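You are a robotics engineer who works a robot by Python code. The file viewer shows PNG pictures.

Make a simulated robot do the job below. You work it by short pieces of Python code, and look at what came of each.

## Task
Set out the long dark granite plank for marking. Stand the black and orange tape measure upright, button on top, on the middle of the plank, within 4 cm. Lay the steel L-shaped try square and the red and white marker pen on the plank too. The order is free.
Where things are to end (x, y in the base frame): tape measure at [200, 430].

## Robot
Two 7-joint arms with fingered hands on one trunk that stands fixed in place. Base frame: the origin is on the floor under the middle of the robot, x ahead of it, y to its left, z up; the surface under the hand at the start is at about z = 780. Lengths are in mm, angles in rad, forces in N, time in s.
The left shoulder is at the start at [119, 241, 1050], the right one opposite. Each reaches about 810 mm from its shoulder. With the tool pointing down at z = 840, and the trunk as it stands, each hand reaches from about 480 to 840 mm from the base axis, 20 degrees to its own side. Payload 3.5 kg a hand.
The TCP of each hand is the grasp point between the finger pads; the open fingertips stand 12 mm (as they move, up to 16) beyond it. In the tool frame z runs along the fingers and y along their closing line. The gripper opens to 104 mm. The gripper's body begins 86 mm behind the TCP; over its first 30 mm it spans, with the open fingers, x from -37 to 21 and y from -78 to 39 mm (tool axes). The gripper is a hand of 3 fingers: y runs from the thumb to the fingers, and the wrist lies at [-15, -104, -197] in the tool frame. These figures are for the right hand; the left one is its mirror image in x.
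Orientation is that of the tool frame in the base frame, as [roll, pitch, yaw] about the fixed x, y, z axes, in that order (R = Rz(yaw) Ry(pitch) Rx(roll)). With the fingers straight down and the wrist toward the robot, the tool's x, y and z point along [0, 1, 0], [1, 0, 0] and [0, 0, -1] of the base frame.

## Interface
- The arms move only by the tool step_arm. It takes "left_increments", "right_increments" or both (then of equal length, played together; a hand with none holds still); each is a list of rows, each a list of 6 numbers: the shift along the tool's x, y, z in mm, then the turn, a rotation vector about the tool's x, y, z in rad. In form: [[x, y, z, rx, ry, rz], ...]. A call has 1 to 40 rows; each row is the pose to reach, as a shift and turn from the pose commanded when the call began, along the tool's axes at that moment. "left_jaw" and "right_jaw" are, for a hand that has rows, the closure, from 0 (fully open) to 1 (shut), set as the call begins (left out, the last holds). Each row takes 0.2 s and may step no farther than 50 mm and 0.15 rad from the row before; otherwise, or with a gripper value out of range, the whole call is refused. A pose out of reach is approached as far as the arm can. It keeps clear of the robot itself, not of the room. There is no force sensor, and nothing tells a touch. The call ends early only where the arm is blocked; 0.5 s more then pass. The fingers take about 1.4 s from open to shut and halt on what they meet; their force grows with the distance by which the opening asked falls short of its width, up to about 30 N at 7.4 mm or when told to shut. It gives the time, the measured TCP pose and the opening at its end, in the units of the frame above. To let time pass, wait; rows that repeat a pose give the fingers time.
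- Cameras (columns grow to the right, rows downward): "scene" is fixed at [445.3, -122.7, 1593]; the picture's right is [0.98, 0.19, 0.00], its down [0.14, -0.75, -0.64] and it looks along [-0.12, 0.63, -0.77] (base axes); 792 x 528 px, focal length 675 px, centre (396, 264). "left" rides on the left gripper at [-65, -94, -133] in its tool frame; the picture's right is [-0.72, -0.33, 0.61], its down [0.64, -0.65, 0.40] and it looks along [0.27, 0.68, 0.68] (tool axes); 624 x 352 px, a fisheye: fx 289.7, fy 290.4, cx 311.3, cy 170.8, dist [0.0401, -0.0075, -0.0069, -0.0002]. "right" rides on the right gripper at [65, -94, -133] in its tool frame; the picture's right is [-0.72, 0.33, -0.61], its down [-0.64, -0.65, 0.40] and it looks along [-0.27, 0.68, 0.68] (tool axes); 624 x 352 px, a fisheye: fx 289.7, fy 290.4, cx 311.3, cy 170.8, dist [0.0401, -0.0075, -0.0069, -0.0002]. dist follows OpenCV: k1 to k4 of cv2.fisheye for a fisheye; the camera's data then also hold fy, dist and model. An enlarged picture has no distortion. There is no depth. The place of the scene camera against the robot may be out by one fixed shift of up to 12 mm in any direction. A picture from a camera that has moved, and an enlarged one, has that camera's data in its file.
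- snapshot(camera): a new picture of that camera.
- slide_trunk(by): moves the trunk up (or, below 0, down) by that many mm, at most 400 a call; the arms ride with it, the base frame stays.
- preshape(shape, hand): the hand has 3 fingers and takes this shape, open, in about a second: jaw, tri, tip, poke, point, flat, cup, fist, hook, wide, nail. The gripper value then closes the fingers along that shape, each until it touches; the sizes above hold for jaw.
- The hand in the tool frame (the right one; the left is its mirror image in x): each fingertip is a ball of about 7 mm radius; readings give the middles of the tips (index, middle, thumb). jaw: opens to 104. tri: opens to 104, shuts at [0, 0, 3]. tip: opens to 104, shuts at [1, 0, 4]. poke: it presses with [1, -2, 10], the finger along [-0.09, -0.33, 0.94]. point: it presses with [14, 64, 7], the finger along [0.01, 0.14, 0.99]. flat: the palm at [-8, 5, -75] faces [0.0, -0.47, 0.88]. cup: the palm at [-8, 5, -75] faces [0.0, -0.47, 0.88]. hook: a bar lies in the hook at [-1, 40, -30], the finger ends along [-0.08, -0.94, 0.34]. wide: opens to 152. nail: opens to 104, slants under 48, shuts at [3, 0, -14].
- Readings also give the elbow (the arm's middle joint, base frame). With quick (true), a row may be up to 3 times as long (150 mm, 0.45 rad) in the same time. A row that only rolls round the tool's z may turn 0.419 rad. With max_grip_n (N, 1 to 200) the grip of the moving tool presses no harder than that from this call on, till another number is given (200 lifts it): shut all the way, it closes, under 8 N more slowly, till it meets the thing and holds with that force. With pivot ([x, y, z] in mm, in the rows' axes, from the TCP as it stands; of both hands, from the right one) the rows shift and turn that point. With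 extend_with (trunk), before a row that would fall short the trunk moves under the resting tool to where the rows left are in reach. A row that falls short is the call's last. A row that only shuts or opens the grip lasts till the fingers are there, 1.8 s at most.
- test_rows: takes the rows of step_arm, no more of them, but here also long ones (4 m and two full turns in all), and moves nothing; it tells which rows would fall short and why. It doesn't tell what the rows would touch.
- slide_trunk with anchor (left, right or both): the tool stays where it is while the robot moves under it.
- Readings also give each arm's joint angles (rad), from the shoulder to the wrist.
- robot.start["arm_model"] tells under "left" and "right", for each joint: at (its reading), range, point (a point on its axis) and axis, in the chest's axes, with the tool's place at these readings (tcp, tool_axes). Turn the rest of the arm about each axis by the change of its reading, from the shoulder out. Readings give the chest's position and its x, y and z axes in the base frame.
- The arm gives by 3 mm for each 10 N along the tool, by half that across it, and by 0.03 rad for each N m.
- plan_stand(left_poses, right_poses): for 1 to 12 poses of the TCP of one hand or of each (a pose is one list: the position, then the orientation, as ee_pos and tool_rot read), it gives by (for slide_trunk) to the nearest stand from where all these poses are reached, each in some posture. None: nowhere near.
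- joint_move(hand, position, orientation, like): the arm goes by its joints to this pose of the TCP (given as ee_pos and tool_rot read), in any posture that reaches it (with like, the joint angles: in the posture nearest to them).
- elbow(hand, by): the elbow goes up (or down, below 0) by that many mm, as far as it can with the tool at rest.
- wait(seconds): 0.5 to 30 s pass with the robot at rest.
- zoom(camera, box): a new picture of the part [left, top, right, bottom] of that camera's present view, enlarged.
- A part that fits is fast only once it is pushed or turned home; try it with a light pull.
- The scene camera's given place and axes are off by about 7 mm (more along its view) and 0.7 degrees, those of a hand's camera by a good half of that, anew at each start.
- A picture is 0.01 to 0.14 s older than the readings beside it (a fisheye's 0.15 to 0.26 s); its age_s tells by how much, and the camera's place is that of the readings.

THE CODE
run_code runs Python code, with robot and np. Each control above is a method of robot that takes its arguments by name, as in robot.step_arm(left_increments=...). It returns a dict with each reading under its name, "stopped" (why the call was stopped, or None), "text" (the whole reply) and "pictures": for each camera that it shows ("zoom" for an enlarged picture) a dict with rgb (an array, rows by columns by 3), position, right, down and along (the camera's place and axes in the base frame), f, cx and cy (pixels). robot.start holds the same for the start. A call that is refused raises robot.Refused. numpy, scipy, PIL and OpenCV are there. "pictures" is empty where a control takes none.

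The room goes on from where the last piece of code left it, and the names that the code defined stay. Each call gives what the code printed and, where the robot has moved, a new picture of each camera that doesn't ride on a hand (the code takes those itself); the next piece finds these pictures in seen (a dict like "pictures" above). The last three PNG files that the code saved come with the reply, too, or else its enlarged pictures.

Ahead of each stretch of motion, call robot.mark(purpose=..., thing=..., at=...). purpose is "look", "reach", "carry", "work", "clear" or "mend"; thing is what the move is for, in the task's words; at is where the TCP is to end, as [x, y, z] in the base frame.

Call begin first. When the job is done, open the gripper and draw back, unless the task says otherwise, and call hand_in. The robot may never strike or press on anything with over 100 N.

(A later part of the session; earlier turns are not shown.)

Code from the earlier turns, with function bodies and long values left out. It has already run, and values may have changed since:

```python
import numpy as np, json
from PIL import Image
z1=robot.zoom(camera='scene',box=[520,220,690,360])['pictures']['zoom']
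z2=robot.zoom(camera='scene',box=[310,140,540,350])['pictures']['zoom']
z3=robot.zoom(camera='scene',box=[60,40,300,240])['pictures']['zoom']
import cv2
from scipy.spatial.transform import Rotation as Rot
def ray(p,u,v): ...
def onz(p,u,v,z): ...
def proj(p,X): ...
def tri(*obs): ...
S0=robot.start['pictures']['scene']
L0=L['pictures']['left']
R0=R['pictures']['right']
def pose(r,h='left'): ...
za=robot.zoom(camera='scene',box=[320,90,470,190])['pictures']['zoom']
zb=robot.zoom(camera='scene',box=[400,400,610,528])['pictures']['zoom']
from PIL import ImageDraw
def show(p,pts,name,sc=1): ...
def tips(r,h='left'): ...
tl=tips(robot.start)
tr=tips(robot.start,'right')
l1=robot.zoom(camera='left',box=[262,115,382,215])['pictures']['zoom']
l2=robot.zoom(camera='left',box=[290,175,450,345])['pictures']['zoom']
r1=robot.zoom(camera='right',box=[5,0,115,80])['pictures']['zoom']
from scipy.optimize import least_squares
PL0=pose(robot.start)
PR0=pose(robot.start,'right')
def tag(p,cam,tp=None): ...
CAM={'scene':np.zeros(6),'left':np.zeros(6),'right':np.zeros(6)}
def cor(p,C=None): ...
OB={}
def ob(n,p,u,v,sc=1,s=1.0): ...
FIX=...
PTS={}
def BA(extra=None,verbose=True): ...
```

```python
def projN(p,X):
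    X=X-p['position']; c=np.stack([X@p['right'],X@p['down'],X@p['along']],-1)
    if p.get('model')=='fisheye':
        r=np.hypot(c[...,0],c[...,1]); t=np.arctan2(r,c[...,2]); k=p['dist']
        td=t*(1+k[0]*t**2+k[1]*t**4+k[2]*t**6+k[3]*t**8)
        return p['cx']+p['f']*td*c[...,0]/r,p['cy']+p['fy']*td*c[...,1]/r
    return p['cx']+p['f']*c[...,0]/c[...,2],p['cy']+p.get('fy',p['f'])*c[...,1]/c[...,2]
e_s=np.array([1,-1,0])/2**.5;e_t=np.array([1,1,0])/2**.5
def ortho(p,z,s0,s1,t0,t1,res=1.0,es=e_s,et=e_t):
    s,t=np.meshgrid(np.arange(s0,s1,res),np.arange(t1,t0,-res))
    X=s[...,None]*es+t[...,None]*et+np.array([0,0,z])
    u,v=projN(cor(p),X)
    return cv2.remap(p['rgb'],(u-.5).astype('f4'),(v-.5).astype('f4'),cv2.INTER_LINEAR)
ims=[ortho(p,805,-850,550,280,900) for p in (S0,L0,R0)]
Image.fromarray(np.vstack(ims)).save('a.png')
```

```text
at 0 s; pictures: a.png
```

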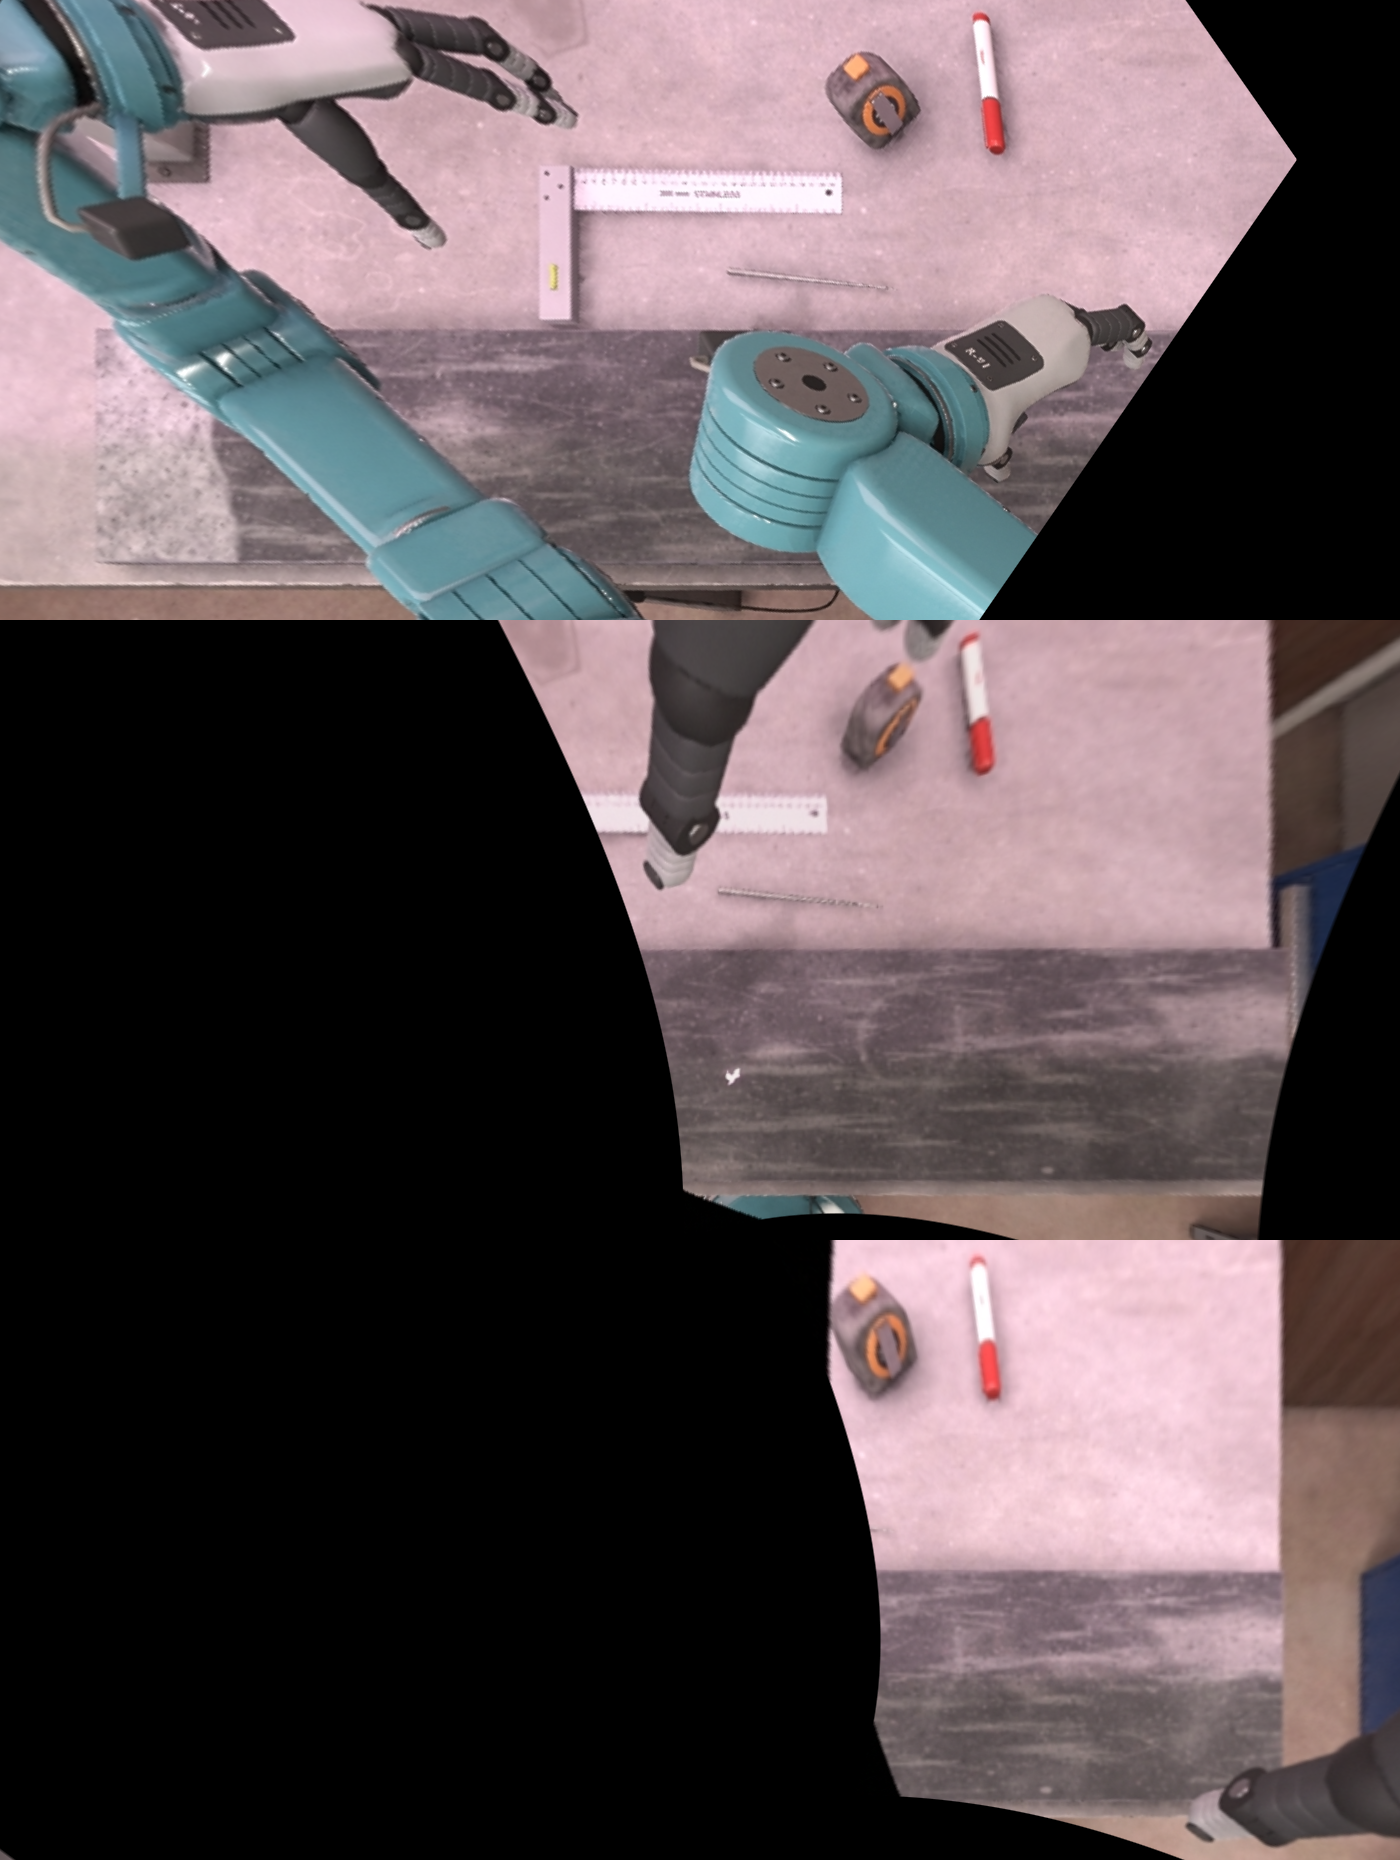

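```python
def zoom(cam,box,tp=None):
    return tag(robot.zoom(camera=cam,box=[int(b) for b in box])['pictures']['zoom'],cam,tp)
def zoom_at(cam,base,X,half,tp=None):
    u,v=proj(cor(base),X);H,W=base['rgb'].shape[:2]
    return zoom(cam,[max(0,u-half),max(0,v-half),min(W,u+half),min(H,v+half)],tp)
def ST(s,t,z): return s*e_s+t*e_t+np.array([0,0,z])
def hp(im,a=0.7,b=5):
    g=cv2.cvtColor(im,cv2.COLOR_RGB2GRAY).astype('f4');return cv2.GaussianBlur(g,(0,0),a)-cv2.GaussianBlur(g,(0,0),b)
def match(pa,pb,s,t,z,w=30,m=14,res=.5):
    A=hp(ortho(pa,z,s-w,s+w,t-w,t+w,res),1.5,10);B=hp(ortho(pb,z,s-w-m,s+w+m,t-w-m,t+w+m,res),1.5,10)
    r=cv2.matchTemplate(B,A,cv2.TM_CCOEFF_NORMED);_,mx,_,(i,j)=cv2.minMaxLoc(r)
    def sp(a,b,c): return 0.5*(a-c)/(a-2*b+c)
    di=sp(*r[j,i-1:i+2]) if 0<i<r.shape[1]-1 else 0;dj=sp(*r[j-1:j+2,i]) if 0<j<r.shape[0]-1 else 0
    ds=(i+di)*res-m;dt=-((j+dj)*res-m)
    ua=proj(cor(pa),ST(s,t,z));ub=proj(cor(pb),ST(s+ds,t+dt,z))
    return mx,ds,dt,ua,ub
k=0
for (s,t,z) in [(130,500,804),(130,400,804),(260,520,804),(260,400,804),(120,640,783),(280,650,783),(280,800,783)]:
    a=zoom_at('left',L0,ST(s,t,z),45,PL0);b=zoom_at('right',R0,ST(s,t,z),50,PR0)
    mx,ds,dt,ua,ub=match(a,b,s,t,z);print(s,t,z,round(mx,2),round(ds,1),round(dt,1),tri((cor(a),*ua),(cor(b),*ub)))
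    if mx>.5: n=f'm{s}_{t}';ob(n,a,*ua,1,1.2);ob(n,b,*ub,1,1.2)
for (s,t,z) in [(-175,520,804),(-160,430,804),(-60,770,783),(120,670,783),(250,700,783),(250,840,783)]:
    a=zoom_at('left',L0,ST(s,t,z),45,PL0);b=zoom_at('scene',S0,ST(s,t,z),50)
    mx,ds,dt,ua,ub=match(a,b,s,t,z,w=20);print(s,t,z,round(mx,2),round(ds,1),round(dt,1),tri((cor(a),*ua),(cor(b),*ub)))
    if mx>.5: n=f'n{s}_{t}';ob(n,a,*ua,1,1.2);ob(n,b,*ub,1,1.2)
z4=zoom('scene',[318,150,428,222]);z5=zoom('scene',[530,230,610,300])
show(z4,[],'a.png',2);show(z5,[],'b.png',2)
```

```text
130 500 804 0.94 -0.7 -1.3 (array([444.6, 261.5, 804.4]), [0.7, 0.7])
130 400 804 0.98 -1.1 -0.5 (array([374. , 191.4, 805.3]), [0.4, 0.4])
260 520 804 0.94 -1.9 -1.6 (array([549.3, 184.4, 805.5]), [0.9, 0.9])
260 400 804 0.96 -2.6 -0.5 (array([464.3, 101.2, 807.3]), [0.5, 0.5])
120 640 783 0.9 -1.1 -1.0 (array([536. , 367.6, 784.1]), [0.6, 0.6])
280 650 783 0.95 -2.5 -2.1 (array([654.1, 262.1, 785.1]), [1.1, 1.1])
280 800 783 0.94 -1.3 -1.8 (array([761.8, 367.6, 783.6]), [0.7, 0.7])
-175 520 804 0.75 -1.2 -0.5 (array([243.5, 490.9, 805.6]), [0.4, 0.4])
-160 430 804 0.19 -14.0 7.1 (array([193.1, 416.3, 826. ]), [0.1, 0.1])
-60 770 783 0.91 -0.8 0.8 (array([501.8, 586.8, 783.9]), [0.3, 0.3])
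120 670 783 0.94 -0.5 -0.7 (array([557.9, 388.8, 783.5]), [0.3, 0.3])
250 700 783 0.92 -0.6 -1.1 (array([670.8, 318. , 783.4]), [0.5, 0.5])
250 840 783 0.96 -0.3 -0.8 (array([770.1, 417. , 783.2]), [0.3, 0.3])
at 0 s; pictures: a.png, b.png
```

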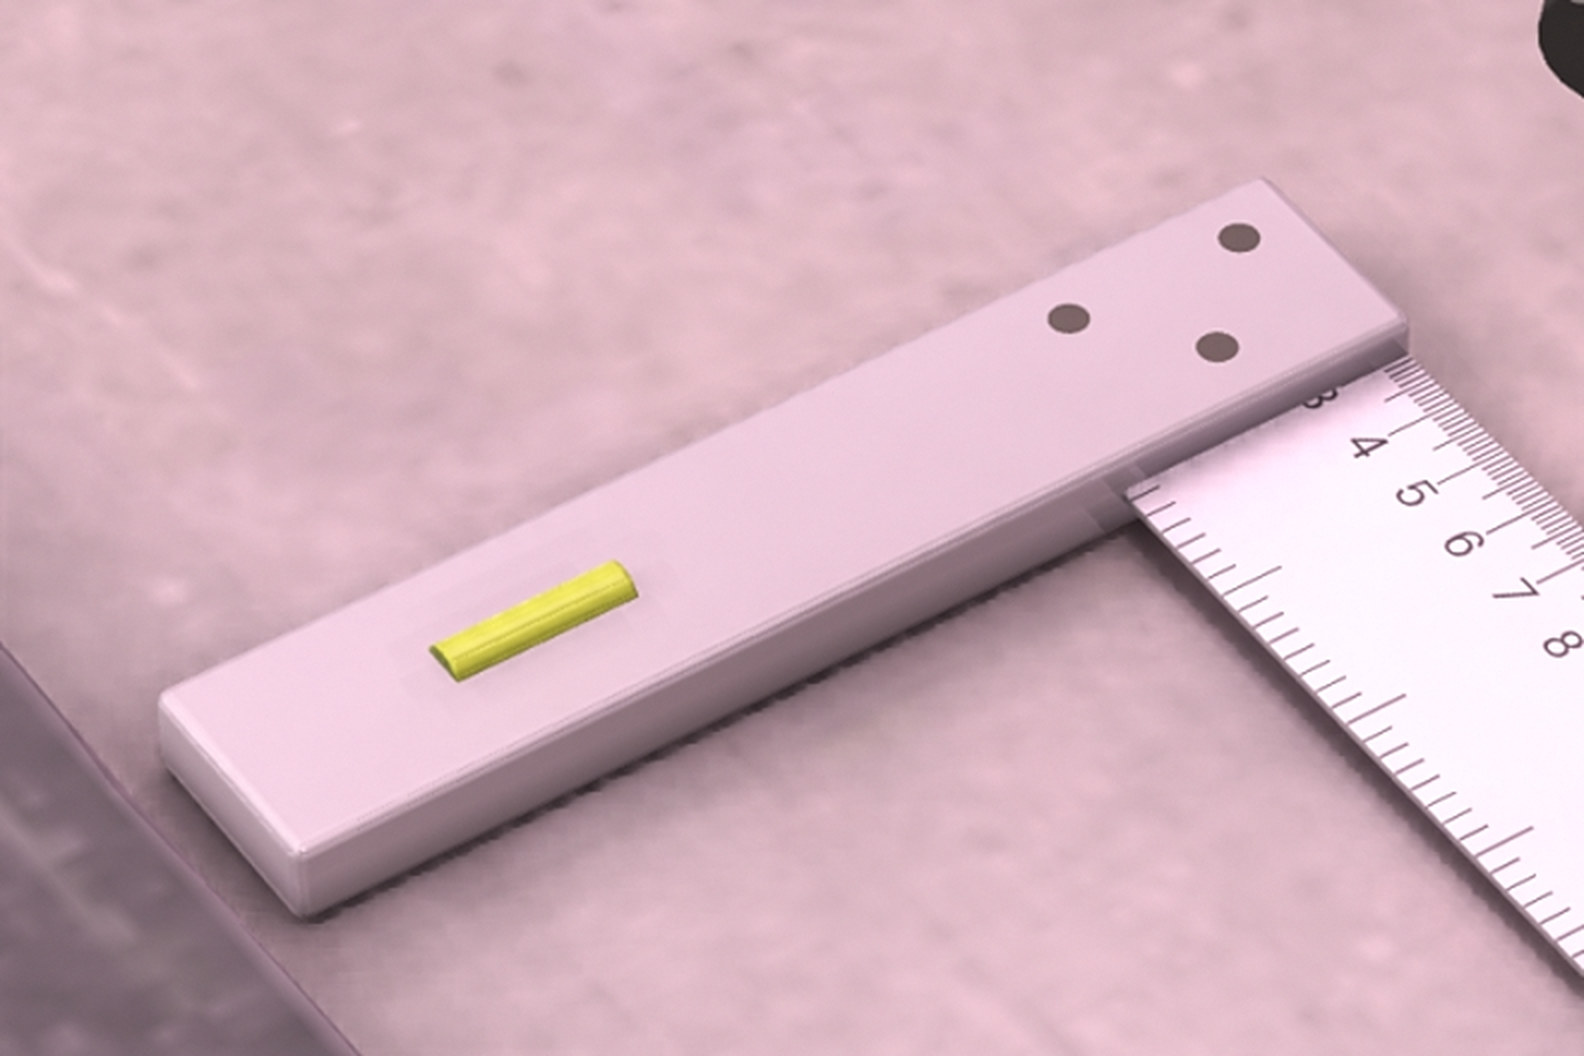

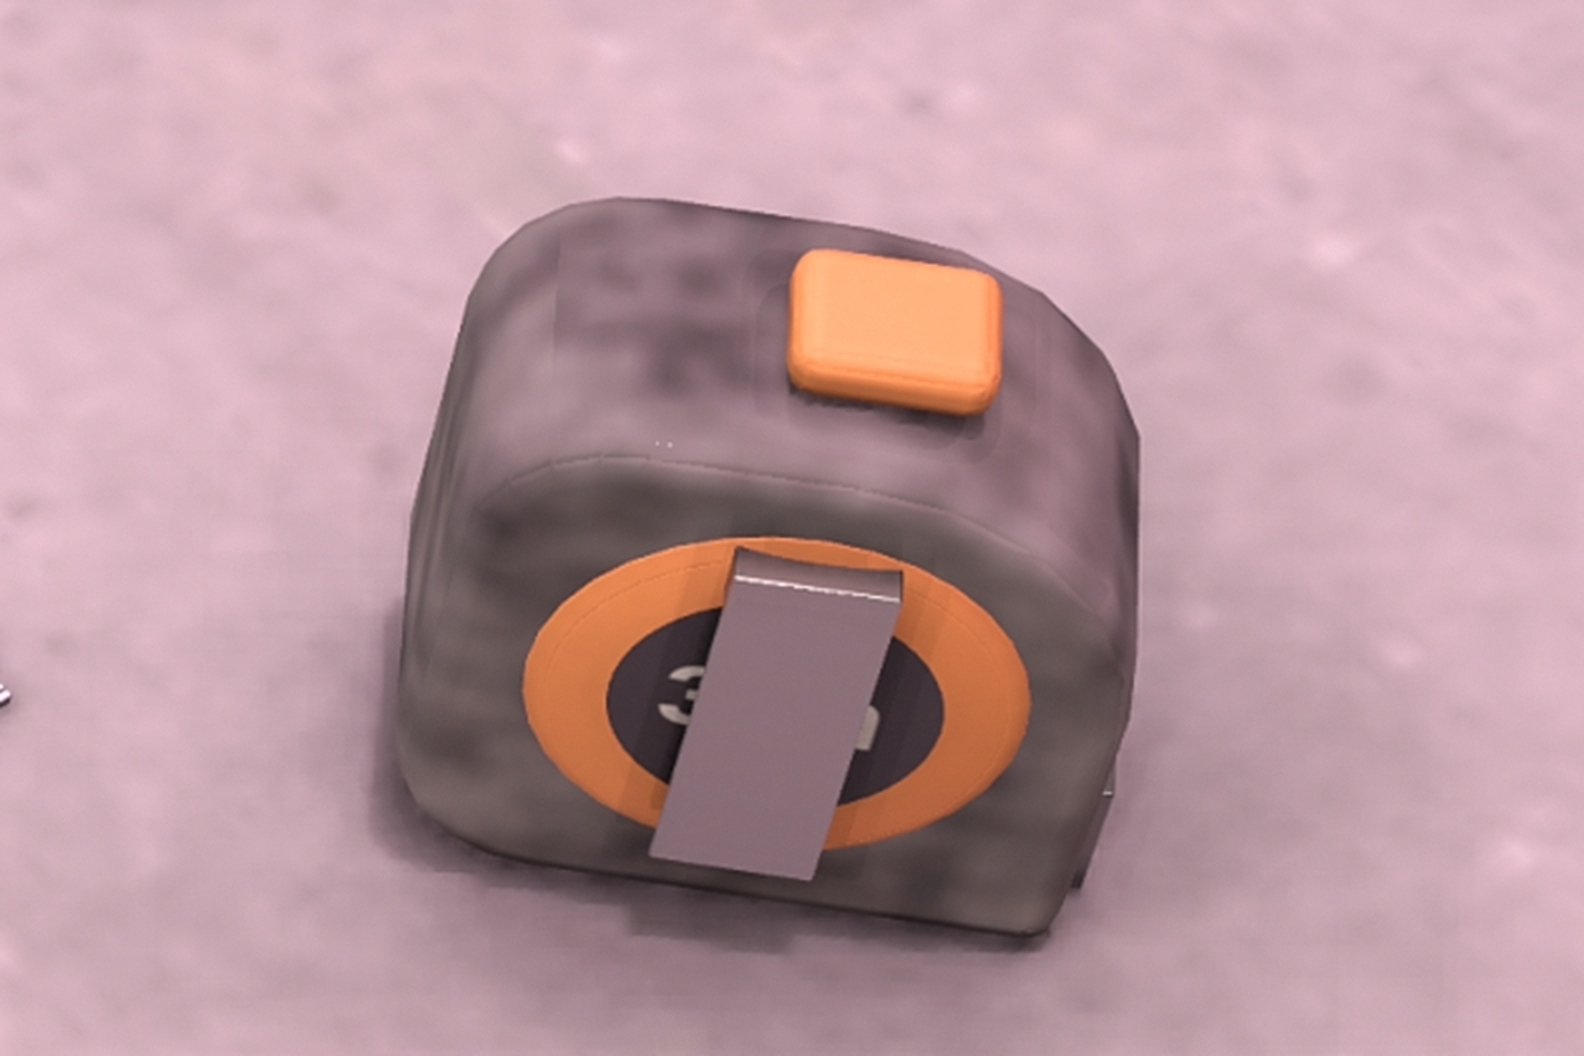

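```python
def extra(P):
    T=[P[n][2] for n in P if n in TAB];K=[P[n][2] for n in P if n in PLK]
    return np.concatenate([(np.array(T)-np.mean(T))/0.3,(np.array(K)-np.mean(K))/0.3])
TAB={'spot','m120_640','m280_650','m280_800','n-60_770','n120_670','n250_700','n250_840'}
PLK={'m130_500','m130_400','m260_520','m260_400','n-175_520'}
BA(extra)
ZT=np.mean([PTS[n][2] for n in TAB]);ZP=np.mean([PTS[n][2] for n in PLK]);print(ZT,ZP)
c4=cor(z4);c5=cor(z5)
def vert(p,ub,ut,z):
    B=onz(p,*ub,z);hs=np.arange(0,100,.1);e=[np.linalg.norm(proj(p,B+[0,0,h])-ut) for h in hs];return B,hs[np.argmin(e)],min(e)
print(vert(c4,(302/2,920/2),(301/2,850/2),ZT),vert(c4,(160/2,765/2),(160/2,698/2),ZT))
for u,v in [(158,697),(301,850),(1409,318),(1264,177)]:
    X=onz(c4,u/2,v/2,ZT+14);print(X,X@e_s,X@e_t)
for u,v in [(1128,492),(1409,357)]:
    X=onz(c4,u/2,v/2,ZT+7.5);print('blade',X,X@e_s,X@e_t)
for n in 'AB': print(n,PTS[n]@e_s,PTS[n]@e_t)
print('tape base',onz(c5,490/2,853/2,ZT+1),onz(c5,1035/2,936/2,ZT+1))
print('tape top',[onz(c5,u/2,v/2,ZT+65) for u,v in [(640,197),(850,228),(650,457),(880,493)]])
print('clip',onz(c5,736/2,578/2,PTS['clipTL'][2]),onz(c5,901/2,600/2,PTS['clipTL'][2]))
print('pen',[onz(cor(z1),u,v,ZT+9) for u,v in [(397,456),(609,264),(480,383)]],[onz(cor(l1),u/2,v/2,ZT+9) for u,v in [(1003,297),(468,410),(790,340)]])
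```

```text
{'scene': array([-1.5,  5.3,  0. , -4.4,  3.5,  7.3]), 'left': array([-1. , -1.6, -1.6, -2. , -1. ,  6.3]), 'right': array([-0.5,  0.6,  1.5, -4.5,  4.2, 11.1])} cost 11.819909958443048
A [510.6 538.5 782.7] [1.8 1.8 2.8] [[0.3, -0.2], [-0.3, 0.2], [-0.1, -0.1], [0.3, 1.2], [0.1, -0.3]]
B [481.6 509.1 782.2] [1.6 1.7 2.8] [[0.4, -0.1], [-0.1, 0.1], [-0.3, -0.3], [1.0, 1.2]]
hole [486.9 533.1 783.1] [1.7 1.8 2.8] [[-0.2, 0.2], [0.1, -0.3], [-0.1, -0.1], [-0.2, 0.6], [0.4, 0.6]]
button [584.8 542.5 852. ] [2.  1.8 2.5] [[-0.4, 0.0], [0.0, -0.1], [-0.6, 1.3]]
label [691.5 507.4 798.8] [2.7 2.  3. ] [[-0.3, -0.0], [0.0, 0.1], [-0.3, 0.4]]
cap [638.1 437.3 790.3] [2.3 1.6 2.9] [[-0.4, -0.3], [-0.5, 0.3], [0.3, 0.7]]
spot [498.9 496.4 781.9] [1.7 1.6 2.7] [[0.1, 0.4], [-0.0, 1.6], [1.1, -0.1], [-0.7, -0.8]]
stip [465.4 412.9 785.8] [1.7 1.4 2.9] [[0.2, 0.0], [0.3, -0.2]]
clipTL [573.2 521.2 836.8] [1.9 1.7 2.5] [[0.7, -1.3], [-0.2, 0.6], [0.0, -0.2]]
slab [860.1 688.2 842.4] [5.7 6.5 5.5] [[-0.3, -1.5], [0.2, 0.4]]
m130_500 [444.9 261.7 801.8] [1.5 1.  2.6] [[0.7, -0.3], [-0.2, -0.7]]
m130_400 [373.8 191.1 801.9] [1.3 1.1 2.6] [[-0.2, -0.2], [-0.0, 0.2]]
m260_520 [550.6 183.9 801.9] [1.9 1.1 2.6] [[0.4, 0.2], [0.1, -0.4]]
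m260_400 [465.3  99.5 801.9] [1.7 1.3 2.6] [[-0.4, 0.5], [0.4, 0.5]]
m120_640 [536.8 368.2 781.8] [1.8 1.2 2.7] [[0.4, -0.2], [-0.1, -0.4]]
m280_650 [656.  262.1 781.9] [2.4 1.2 2.7] [[0.6, 0.6], [0.3, -0.4]]
m280_800 [763.2 367.9 781.9] [3.  1.5 2.7] [[-0.1, -0.2], [-0.1, 0.0]]
n-175_520 [243.1 493.2 801.9] [1.2 1.5 2.6] [[0.1, 0.1], [0.8, 0.2]]
n-60_770 [502.6 588.5 781.9] [1.8 2.1 2.7] [[-0.2, -0.1], [-0.6, 0.3]]
n120_670 [558.3 389.5 781.8] [1.9 1.3 2.7] [[-0.0, -0.3], [-0.4, -0.6]]
n250_700 [671.1 318.4 781.8] [2.3 1.3 2.7] [[-0.1, -0.5], [-0.5, -0.7]]
n250_840 [770.9 417.4 781.8] [3.  1.7 2.7] [[-0.2, -0.4], [-0.5, -0.2]]
[[0.8, -2.0], [1.5, -2.9], [-1.1, 3.7], [-1.5, -5.5], [-1.4, 4.2], [-0.3, 2.4], [-4.1, -5.5], [-1.8, -5.5], [0.8, 1.4], [-2.8, 1.6]]
781.8576807265486 801.8818401505667
(array([209.8, 620.2, 781.9]), np.float64(11.4), np.float64(2.990194200328223)) (array([187.6, 641.6, 781.9]), np.float64(10.9), np.float64(3.813032176234259))
[189.2 639.  795.9] -318.06250779726406 585.6041365849312
[211.2 618.  795.9] -287.6660621038283 586.2996696839318
[320.9 727.9 795.9] -287.84481473941463 741.6019400522031
[299.5 749.5 795.9] -318.1804694676373 741.7494979704201
blade [292.  699.2 789.4] -287.95350242570385 700.8377197346687
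blade [321.  728.2 789.4] -287.9413875823256 741.8367477699493
A -19.748492437824236 741.7817047473517
B -19.492828644195725 700.5359225274238
tape base [559.2 527.1 782.9] [612.8 526.3 782.9]
tape top [array([561.4, 559. , 846.9]), array([581.5, 558.6, 846.9]), array([563.3, 525.9, 846.9]), array([584.8, 525.3, 846.9])]
clip [573.3 521.  836.8] [588.9 521.  836.8]
pen [array([637.9, 437.2, 790.9]), array([721.3, 543.7, 790.9]), array([669.4, 476.4, 790.9])] [array([637.4, 437.3, 790.9]), array([722.7, 545.1, 790.9]), array([668.9, 476.4, 790.9])]
at 0 s; pictures: none, as the robot has not moved
```

```python
def Rdown(phi): return Rot.from_euler('xyz',[np.pi,0,np.radians(phi+90)]).as_matrix()
def P6(P,Rm): return [float(x) for x in P]+[float(x) for x in Rot.from_matrix(Rm).as_euler('xyz')]
cands={'pen-38':([677,487,795],-38),'pen142':([677,487,795],142),'tape90':([580,541,825],90),'tape0':([580,541,825],0),
'tp0':([200,430,845],0),'tp45':([200,430,845],45),'tp90':([200,430,845],90),'tp135':([200,430,845],135),'tp-45':([200,430,845],-45),
'sq135':(ST(-303,680,795),135),'sq-45':(ST(-303,680,795),-45),'sqp135':(ST(-560,470,815),135),'sqp-45':(ST(-560,470,815),-45),
'pp-38':(ST(0,470,815),-38),'pp0':(ST(0,470,815),0),'pp45':(ST(0,470,815),45),'ppf-38':(ST(120,470,815),-38),'ppf0':(ST(120,470,815),0)}
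for n,(P,ph) in cands.items():
    r=robot.plan_stand(left_poses=[P6(P,Rdown(ph))]);print(n,np.array(P),r['text'])
```

```text
pen-38 [677 487 795] by: -100.0
pen142 [677 487 795] by: None
tape90 [580 541 825] by: -100.0
tape0 [580 541 825] by: -100.0
tp0 [200 430 845] by: -100.0
tp45 [200 430 845] by: 200.0
tp90 [200 430 845] by: 200.0
tp135 [200 430 845] by: 100.0
tp-45 [200 430 845] by: 0.0
sq135 [266.6 695.1 795. ] by: 0.0
sq-45 [266.6 695.1 795. ] by: -100.0
sqp135 [-63.6 728.3 815. ] by: 0.0
sqp-45 [-63.6 728.3 815. ] by: None
pp-38 [332.3 332.3 815. ] by: 100.0
pp0 [332.3 332.3 815. ] by: 200.0
pp45 [332.3 332.3 815. ] by: 200.0
ppf-38 [417.2 247.5 815. ] by: 0.0
ppf0 [417.2 247.5 815. ] by: 100.0
at 0 s; pictures: scene
```

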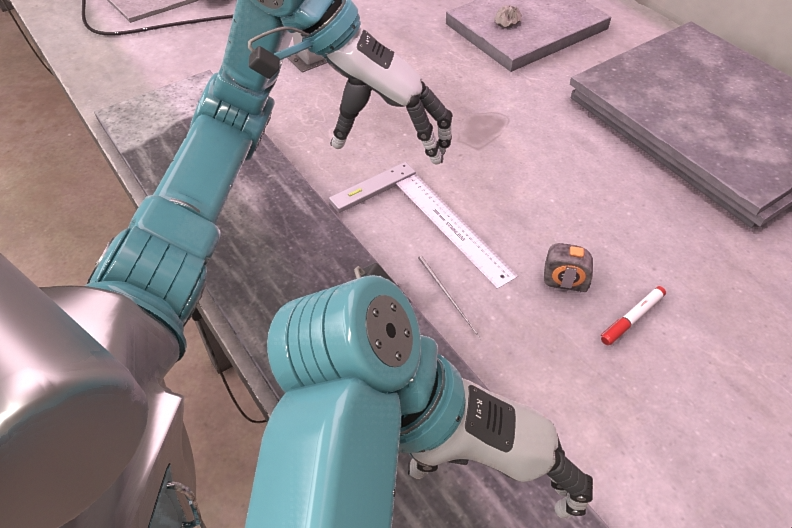

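```python
AM=robot.start['arm_model']
def chest(r): return np.array(r['chest position'],float),np.array(r['chest axes'],float).T
CH=chest(robot.start)
def FK(q,h='left',ch=None,pts=False):
    m=AM[h];cp,cR=ch or CH
    T=np.eye(3);t=np.zeros(3);out=[];ax=[]
    for i in range(7):
        a=np.array(m['axis'][i]);a=a/np.linalg.norm(a);p=np.array(m['point'][i])
        out.append(cp+cR@(T@p+t));ax.append(cR@T@a)
        Ri=Rot.from_rotvec(a*(q[i]-m['at'][i])).as_matrix()
        t=t+T@(p-Ri@p);T=T@Ri
    P=cp+cR@(T@np.array(m['tcp'])+t);Rm=cR@T@np.array(m['tool_axes']).T
    return (P,Rm,np.array(out),np.array(ax)) if pts else (P,Rm)
q0=np.array(robot.start['left_joint angles']);print(FK(q0,pts=True))
def IK(P,Rm,q,h='left',ch=None,it=80,center=0.0):
    lim=np.array(AM[h]['range']);q=np.clip(np.array(q,float),lim[:,0]+.02,lim[:,1]-.02)
    for k in range(it):
        p,r,o,ax=FK(q,h,ch,True)
        e=np.concatenate([(P-p)/300,Rot.from_matrix(Rm@r.T).as_rotvec()])
        if np.linalg.norm(e)<1e-4 and not center: break
        J=np.vstack([np.cross(ax,p-o).T/300,ax.T])
        free=np.ones(7,bool)
        for _ in range(3):
            Jf=J*free;Ji=Jf.T@np.linalg.inv(Jf@Jf.T+1e-3*np.eye(6));dq=Ji@e
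            if center and k<it-15:
                x=(q-lim.mean(1))/(np.diff(lim)[:,0]/2);dq+=(np.eye(7)-Ji@Jf)@(-center*x**5*free)
            hit=((q+dq<lim[:,0]+.02)|(q+dq>lim[:,1]-.02))&free&((q<lim[:,0]+.025)|(q>lim[:,1]-.025))
            if not hit.any(): break
            free&=~hit
        dq*=min(1,.3/max(1e-9,abs(dq).max()));q=np.clip(q+dq,lim[:,0]+.02,lim[:,1]-.02)
    p,r,o,ax=FK(q,h,ch,True)
    return q,np.linalg.norm(P-p),np.linalg.norm(Rot.from_matrix(Rm@r.T).as_rotvec()),o
np.set_printoptions(precision=2,suppress=True,linewidth=200)
for n,(P,ph) in cands.items():
    q,e,er,o=IK(np.array(P,float),Rdown(ph),q0,center=.2);print(n,q,round(e,1),round(er,3),'elbow',o[3].round(),'wr',o[5].round())
```

```text
(array([ 324.2,  465.2, 1070.5]), array([[ 0.,  1., -0.],
       [ 1., -0., -0.],
       [-0., -0., -1.]]), array([[ 119.4,  173.1, 1049.4],
       [ 119.4,  240.1, 1049.4],
       [ 109.6,  328.7, 1033.9],
       [  99.3,  541.3, 1023. ],
       [ 140.2,  540.2, 1107.1],
       [ 220.1,  480.3, 1267.9],
       [ 253.1,  480.3, 1223.9]]), array([[ 0. , -1. ,  0. ],
       [ 0.8,  0. , -0.5],
       [ 0.1, -1. ,  0.2],
       [ 0.9,  0. , -0.4],
       [-0.4,  0.3, -0.8],
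       [-0.3, -0.9, -0.2],
       [-0.6,  0. ,  0.8]]))
pen-38 [-1.13  2.32  0.77  0.65  2.84 -0.95 -1.26] 11.8 0.028 elbow [ 341.  447. 1064.] wr [591. 552. 997.]
pen142 [-1.13  2.55  0.92  0.75  1.69 -1.68  2.52] 63.2 0.157 elbow [ 381.  391. 1073.] wr [ 654.  405. 1014.]
tape90 [-0.74  2.29  0.52  1.36  1.44 -1.3   2.  ] 0.0 0.0 elbow [ 311.  458. 1137.] wr [ 565.  437. 1022.]
tape0 [-0.51  1.87  0.45  1.42  1.86 -0.61 -0.02] 0.0 0.0 elbow [ 209.  525. 1102.] wr [ 476.  556. 1022.]
tp0 [-0.73  0.3   1.6   2.49  1.67 -1.52 -0.34] 21.8 0.054 elbow [-118.  357.  901.] wr [  92.  479. 1040.]
tp45 [-0.76  0.37  1.6   2.49  1.33 -1.54  0.4 ] 73.4 0.182 elbow [-116.  375.  914.] wr [ 107.  480. 1048.]
tp90 [-1.13  1.09  1.51  2.49  1.18 -1.99  1.92] 87.3 0.212 elbow [   6.  520. 1030.] wr [ 269.  428. 1059.]
tp135 [-1.13  1.25  1.18  2.49  1.33 -1.99  2.98] 75.8 0.145 elbow [  53.  535. 1028.] wr [293. 396. 992.]
tp-45 [-0.74  0.51  1.51  2.36  1.94 -1.69 -0.92] 0.0 0.0 elbow [-93. 413. 919.] wr [ 137.  514. 1042.]
sq135 [-0.63  1.21  0.97  1.68  0.79 -1.96  2.04] 0.0 0.0 elbow [ 62. 530. 984.] wr [330. 611. 992.]
sq-45 [-0.46  1.21  1.11  0.88  1.8  -1.76 -1.69] 0.0 0.0 elbow [ 74. 532. 981.] wr [203. 780. 992.]
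sqp135 [-0.63  0.48  1.71  1.72  0.39 -1.76  1.01] 0.0 0.0 elbow [-86. 403. 897.] wr [  -0.  644. 1012.]
sqp-45 [-1.13  0.92  1.63  0.5   1.75 -1.99 -2.42] 27.8 0.099 elbow [ -39.  497. 1026.] wr [-109.  768. 1021.]
pp-38 [-0.43  0.88  0.88  2.49  1.49 -1.37 -0.29] 11.7 0.029 elbow [ 19. 487. 905.] wr [ 271.  422. 1010.]
pp0 [-0.32  0.89  0.77  2.49  1.14 -1.45  0.37] 55.9 0.132 elbow [ 38. 487. 894.] wr [ 283.  411. 1007.]
pp45 [-0.31  2.23  0.24  2.49  1.12 -1.24  2.22] 72.3 0.164 elbow [ 249.  475. 1191.] wr [ 353.  285. 1014.]
ppf-38 [-0.23  1.8   0.25  2.48  1.14 -0.66  0.56] 0.0 0.0 elbow [ 181.  532. 1102.] wr [ 344.  324. 1012.]
ppf0 [-0.45  2.16  0.44  2.49  0.83 -0.93  1.68] 30.2 0.064 elbow [ 258.  484. 1164.] wr [ 355.  269. 1014.]
at 0 s; pictures: none, as the robot has not moved
```

```python
CMD=[PL0[0].copy(),PL0[1].copy()]
def rel(P,Rm,base=None):
    P0,R0_=base or CMD
    return [float(x) for x in np.concatenate([R0_.T@(np.array(P,float)-P0),Rot.from_matrix(R0_.T@Rm).as_rotvec()])]
def Rt(phi,ty=0,tx=0): return Rdown(phi)@Rot.from_euler('y',ty,degrees=True).as_matrix()@Rot.from_euler('x',tx,degrees=True).as_matrix()
print(Rt(-38,10)[:,2])
up=lambda P,h:np.array(P,float)+[0,0,h]
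def seq(pk,Rk,pl,Rl,h=70): return [(up(pk,h),Rk),(pk,Rk),(up(pk,h),Rk),(up(pl,h),Rl),(pl,Rl),(up(pl,h),Rl)]
def sim(W,q=q0):
    P,Rm=CMD
    for i,(P1,R1) in enumerate(W):
        rv=Rot.from_matrix(Rm.T@R1).as_rotvec();n=int(max(np.linalg.norm(P1-P)/40,np.linalg.norm(rv)/.15))+1;worst=0
        for a in np.linspace(0,1,n+1)[1:]:
            q,e,er,o=IK(P+(P1-P)*a,Rm@Rot.from_rotvec(rv*a).as_matrix(),q,center=.1,it=30);worst=max(worst,e)
        print(i,np.round(P1),q,round(worst,1),'elbow',o[3].round());P,Rm=P1,R1
    return q
SQ=seq(ST(-303,678,795),Rt(-45),ST(100,490,815),Rt(-45))
TP=seq(np.array([580,542,815.]),Rt(0),np.array([200,430,835.]),Rt(-45),90)
PN=seq(np.array([677,487,795.]),Rt(-38,10),ST(-330,460,815),Rt(-38,10))
sim(SQ+TP+PN)
r=robot.test_rows(left_increments=[rel(*w) for w in SQ+TP+PN]);print(r['text'])
```

```text
[ 0.11  0.14 -0.98]
0 [265. 694. 865.] [-0.58  1.26  1.38  0.93  1.77 -1.9  -1.57] 0.0 elbow [  74.  536. 1004.]
1 [265. 694. 795.] [-0.48  1.21  1.12  0.9   1.81 -1.76 -1.68] 0.0 elbow [ 71. 531. 981.]
2 [265. 694. 865.] [-0.56  1.26  1.37  0.93  1.76 -1.91 -1.57] 0.0 elbow [  75.  536. 1002.]
3 [417. 276. 885.] [-0.23  1.55  0.66  2.4   1.64 -1.04  0.04] 0.0 elbow [ 144.  542. 1047.]
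4 [417. 276. 815.] [-0.27  1.54  0.41  2.39  1.43 -0.85  0.04] 0.0 elbow [ 143.  542. 1037.]
5 [417. 276. 885.] [-0.08  1.54  0.51  2.4   1.64 -1.05  0.04] 0.0 elbow [ 145.  542. 1045.]
6 [580. 542. 905.] [-0.31  1.88  0.47  1.41  1.86 -0.83 -0.03] 0.0 elbow [ 198.  524. 1121.]
7 [580. 542. 815.] [-0.54  1.87  0.45  1.42  1.87 -0.58 -0.03] 0.0 elbow [ 212.  524. 1100.]
8 [580. 542. 905.] [-0.33  1.87  0.51  1.41  1.84 -0.84 -0.02] 0.0 elbow [ 198.  525. 1118.]
9 [200. 430. 925.] [-0.73  0.69  1.78  2.32  2.16 -1.83 -0.69] 0.0 elbow [-66. 453. 940.]
10 [200. 430. 835.] [-0.74  0.49  1.47  2.36  1.91 -1.68 -0.94] 0.0 elbow [-94. 408. 915.]
11 [200. 430. 925.] [-0.76  0.68  1.79  2.32  2.16 -1.8  -0.7 ] 0.0 elbow [-70. 452. 945.]
12 [677. 487. 865.] [-1.    2.2   1.    0.87  2.36 -0.9  -1.05] 0.0 elbow [ 312.  470. 1091.]
13 [677. 487. 795.] [-1.13  2.23  0.93  0.84  2.53 -0.77 -1.18] 0 elbow [ 322.  465. 1064.]
14 [677. 487. 865.] [-1.01  2.2   1.02  0.87  2.35 -0.9  -1.04] 0.0 elbow [ 312.  470. 1090.]
15 [ 92. 559. 885.] [-0.9   0.43  1.82  1.88  2.01 -1.84 -1.4 ] 0.0 elbow [-127.  390.  957.]
16 [ 92. 559. 815.] [-0.83  0.35  1.64  1.88  1.88 -1.75 -1.53] 0.0 elbow [-127.  371.  930.]
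17 [ 92. 559. 885.] [-0.91  0.43  1.82  1.88  2.01 -1.83 -1.4 ] 0.0 elbow [-128.  390.  959.]
every row is in reach
left fingertips at the last pose, as now bent (base frame): [[134.0, 518.0, 880.0], [145.0, 531.0, 882.0], [45.0, 595.0, 882.0]]
at 0 s; pictures: scene
```

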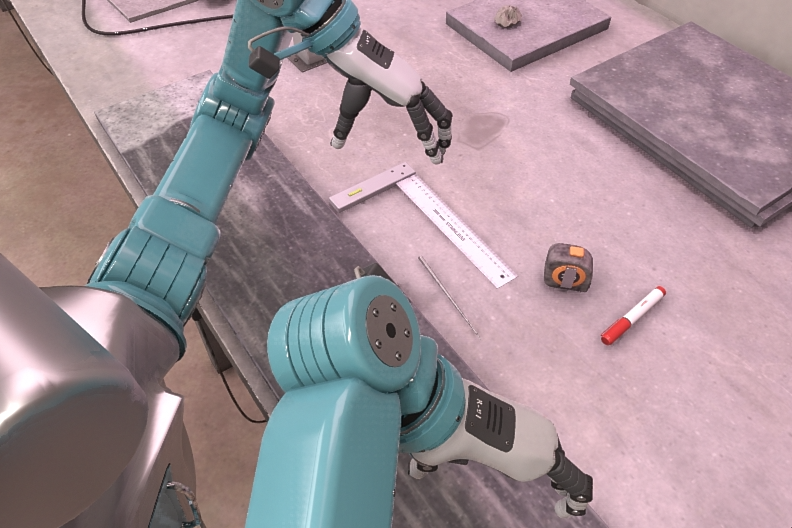

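```python
from scipy.interpolate import PchipInterpolator
def path(W,v=200.,w=0.55,blend=0.,nmin=2):
    """W: list of (P,R) via-poses. smooth, eased path; returns list of poses"""
    pts=[CMD[0]]+[np.array(p,float) for p,_ in W];rv=[np.zeros(3)]+[Rot.from_matrix(CMD[1].T@r).as_rotvec() for _,r in W]
    Y=np.hstack([np.array(pts),np.array(rv)*v/w])
    d=np.concatenate([[0],np.cumsum(np.linalg.norm(np.diff(Y,axis=0),axis=1))])
    u=np.arange(0,d[-1],1.);u=np.append(u,d[-1])
    Z=np.stack([np.interp(u,d,Y[:,k]) for k in range(6)],1)
    if blend:
        m=int(blend);k=np.hanning(2*m+1);k/=k.sum()
        Zp=np.vstack([2*Z[0]-Z[m:0:-1],Z,2*Z[-1]-Z[-2:-m-2:-1]])
        Z=np.stack([np.convolve(Zp[:,j],k,'valid') for j in range(6)],1)
    ln=np.concatenate([[0],np.cumsum(np.linalg.norm(np.diff(Z,axis=0),axis=1))])
    n=max(nmin,int(np.ceil(ln[-1]/(v*.2)))+2)
    sp=np.minimum(1,np.minimum((np.arange(n)+.7)/2.5,(n-np.arange(n)-.5)/3.));a=np.cumsum(sp)/sp.sum()*ln[-1]
    Q=np.stack([np.interp(a,ln,Z[:,k]) for k in range(6)],1);Q[-1]=Y[-1]
    return [(z[:3],CMD[1]@Rot.from_rotvec(z[3:]*w/v).as_matrix()) for z in Q]
def report(r):
    print('t',r['clock'],'stopped',r['stopped'],'pos',r['left_ee_pos'],'rot',r['left_tool_rot'],'w',r['left_grip_width'],'tips',r['left_fingertips'])
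    print('q',r['left_joint angles'],'elbow',r['left_elbow'],'chest',r.get('chest position'),'right',r['right_ee_pos'])
    P,Rm=pose(r);print('err',P-CMD[0],Rot.from_matrix(Rm@CMD[1].T).as_rotvec()*1000,'s,t',P@e_s,P@e_t,'tip z',[round(x[2],1) for x in tips(r)])
def go(poses,jaw=None,**kw):
    global last
    rows=[rel(*p) for p in poses]
    if jaw is not None: kw['left_jaw']=float(jaw)
    last=robot.step_arm(left_increments=rows,**kw)
    if not last['stopped']: CMD[0],CMD[1]=np.array(poses[-1][0],float),poses[-1][1]
    else: print(last['text'])
    report(last);return last
def snapL():
    r=robot.snapshot(camera='left');return tag(r['pictures']['left'],'left',pose(last))
G=ST(-303,675,852)
robot.mark(purpose='reach',thing='steel L-shaped try square',at=[float(x) for x in ST(-303,675,795)])
pp=path([(up(G,70),Rt(-45)),(G,Rt(-45))],blend=60)
print(len(pp),robot.test_rows(left_increments=[rel(*p) for p in pp])['text'])
go(pp,jaw=0.46)
L1=snapL();show(L1,[],'a.png',2)
```

```text
14 every row is in reach
left fingertips at the last pose, as now bent (base frame): [[299.0, 646.0, 848.0], [312.0, 657.0, 847.0], [221.0, 733.0, 849.0]]
t 3.3 stopped None pos [261.1, 690.3, 851.7] rot [3.139, 0.0, 0.789] w 55.3 tips [[-5.7, 35.0, 3.6], [10.3, 34.2, 4.3], [0.1, -35.9, 2.7]]
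q [-0.702, 1.229, 1.358, 0.972, 1.869, -1.808, -1.593] elbow [55.7, 533.6, 1009.3] chest [96.9, 0.5, 1061.6] right [479.7, 93.1, 1063.0]
err [-1.94 -1.25 -0.3 ] [-1.83 -1.84  3.6 ] s,t -303.4902304852661 672.7413916208812 tip z [np.float64(848.2), np.float64(847.5), np.float64(848.9)]
at 3 s; pictures: scene, a.png
```

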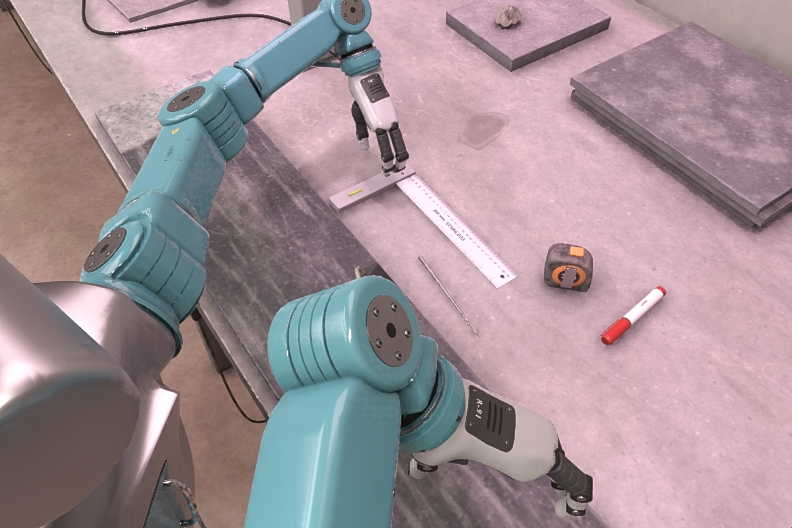

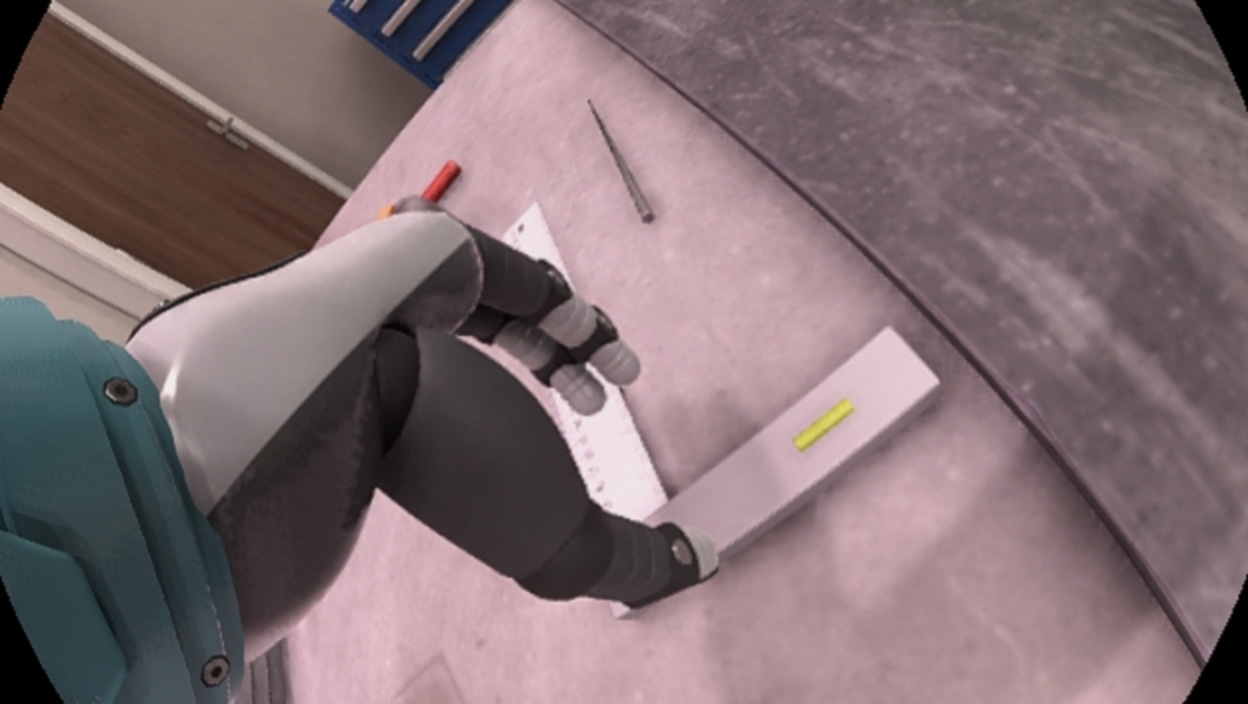

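```python
tp=pose(last)
a=zoom('left',[375,150,485,250],tp);b=zoom('left',[240,35,350,135],tp);c=zoom('scene',[335,115,425,185])
show(a,[],'a.png',2);show(b,[],'b.png',2);show(c,tips(last),'c.png',2)
print(proj(cor(a),[189.2,639,795.9])*2,proj(cor(a),[211.2,618,795.9])*2,[proj(cor(b),PTS[n])*2 for n in ('B','hole','stip')],[proj(cor(c),X)*2 for X in tips(last)])
la,lb,sc1=a,b,c
```

```text
[1000.28  477.67] [690.99 198.76] [array([346.03, 833.64]), array([261.25, 982.69]), array([611.8, 237.7])] [array([881.15, 860.33]), array([1000.41,  802.57]), array([562.72, 474.68])]
at 3 s; pictures: a.png, b.png, c.png
```

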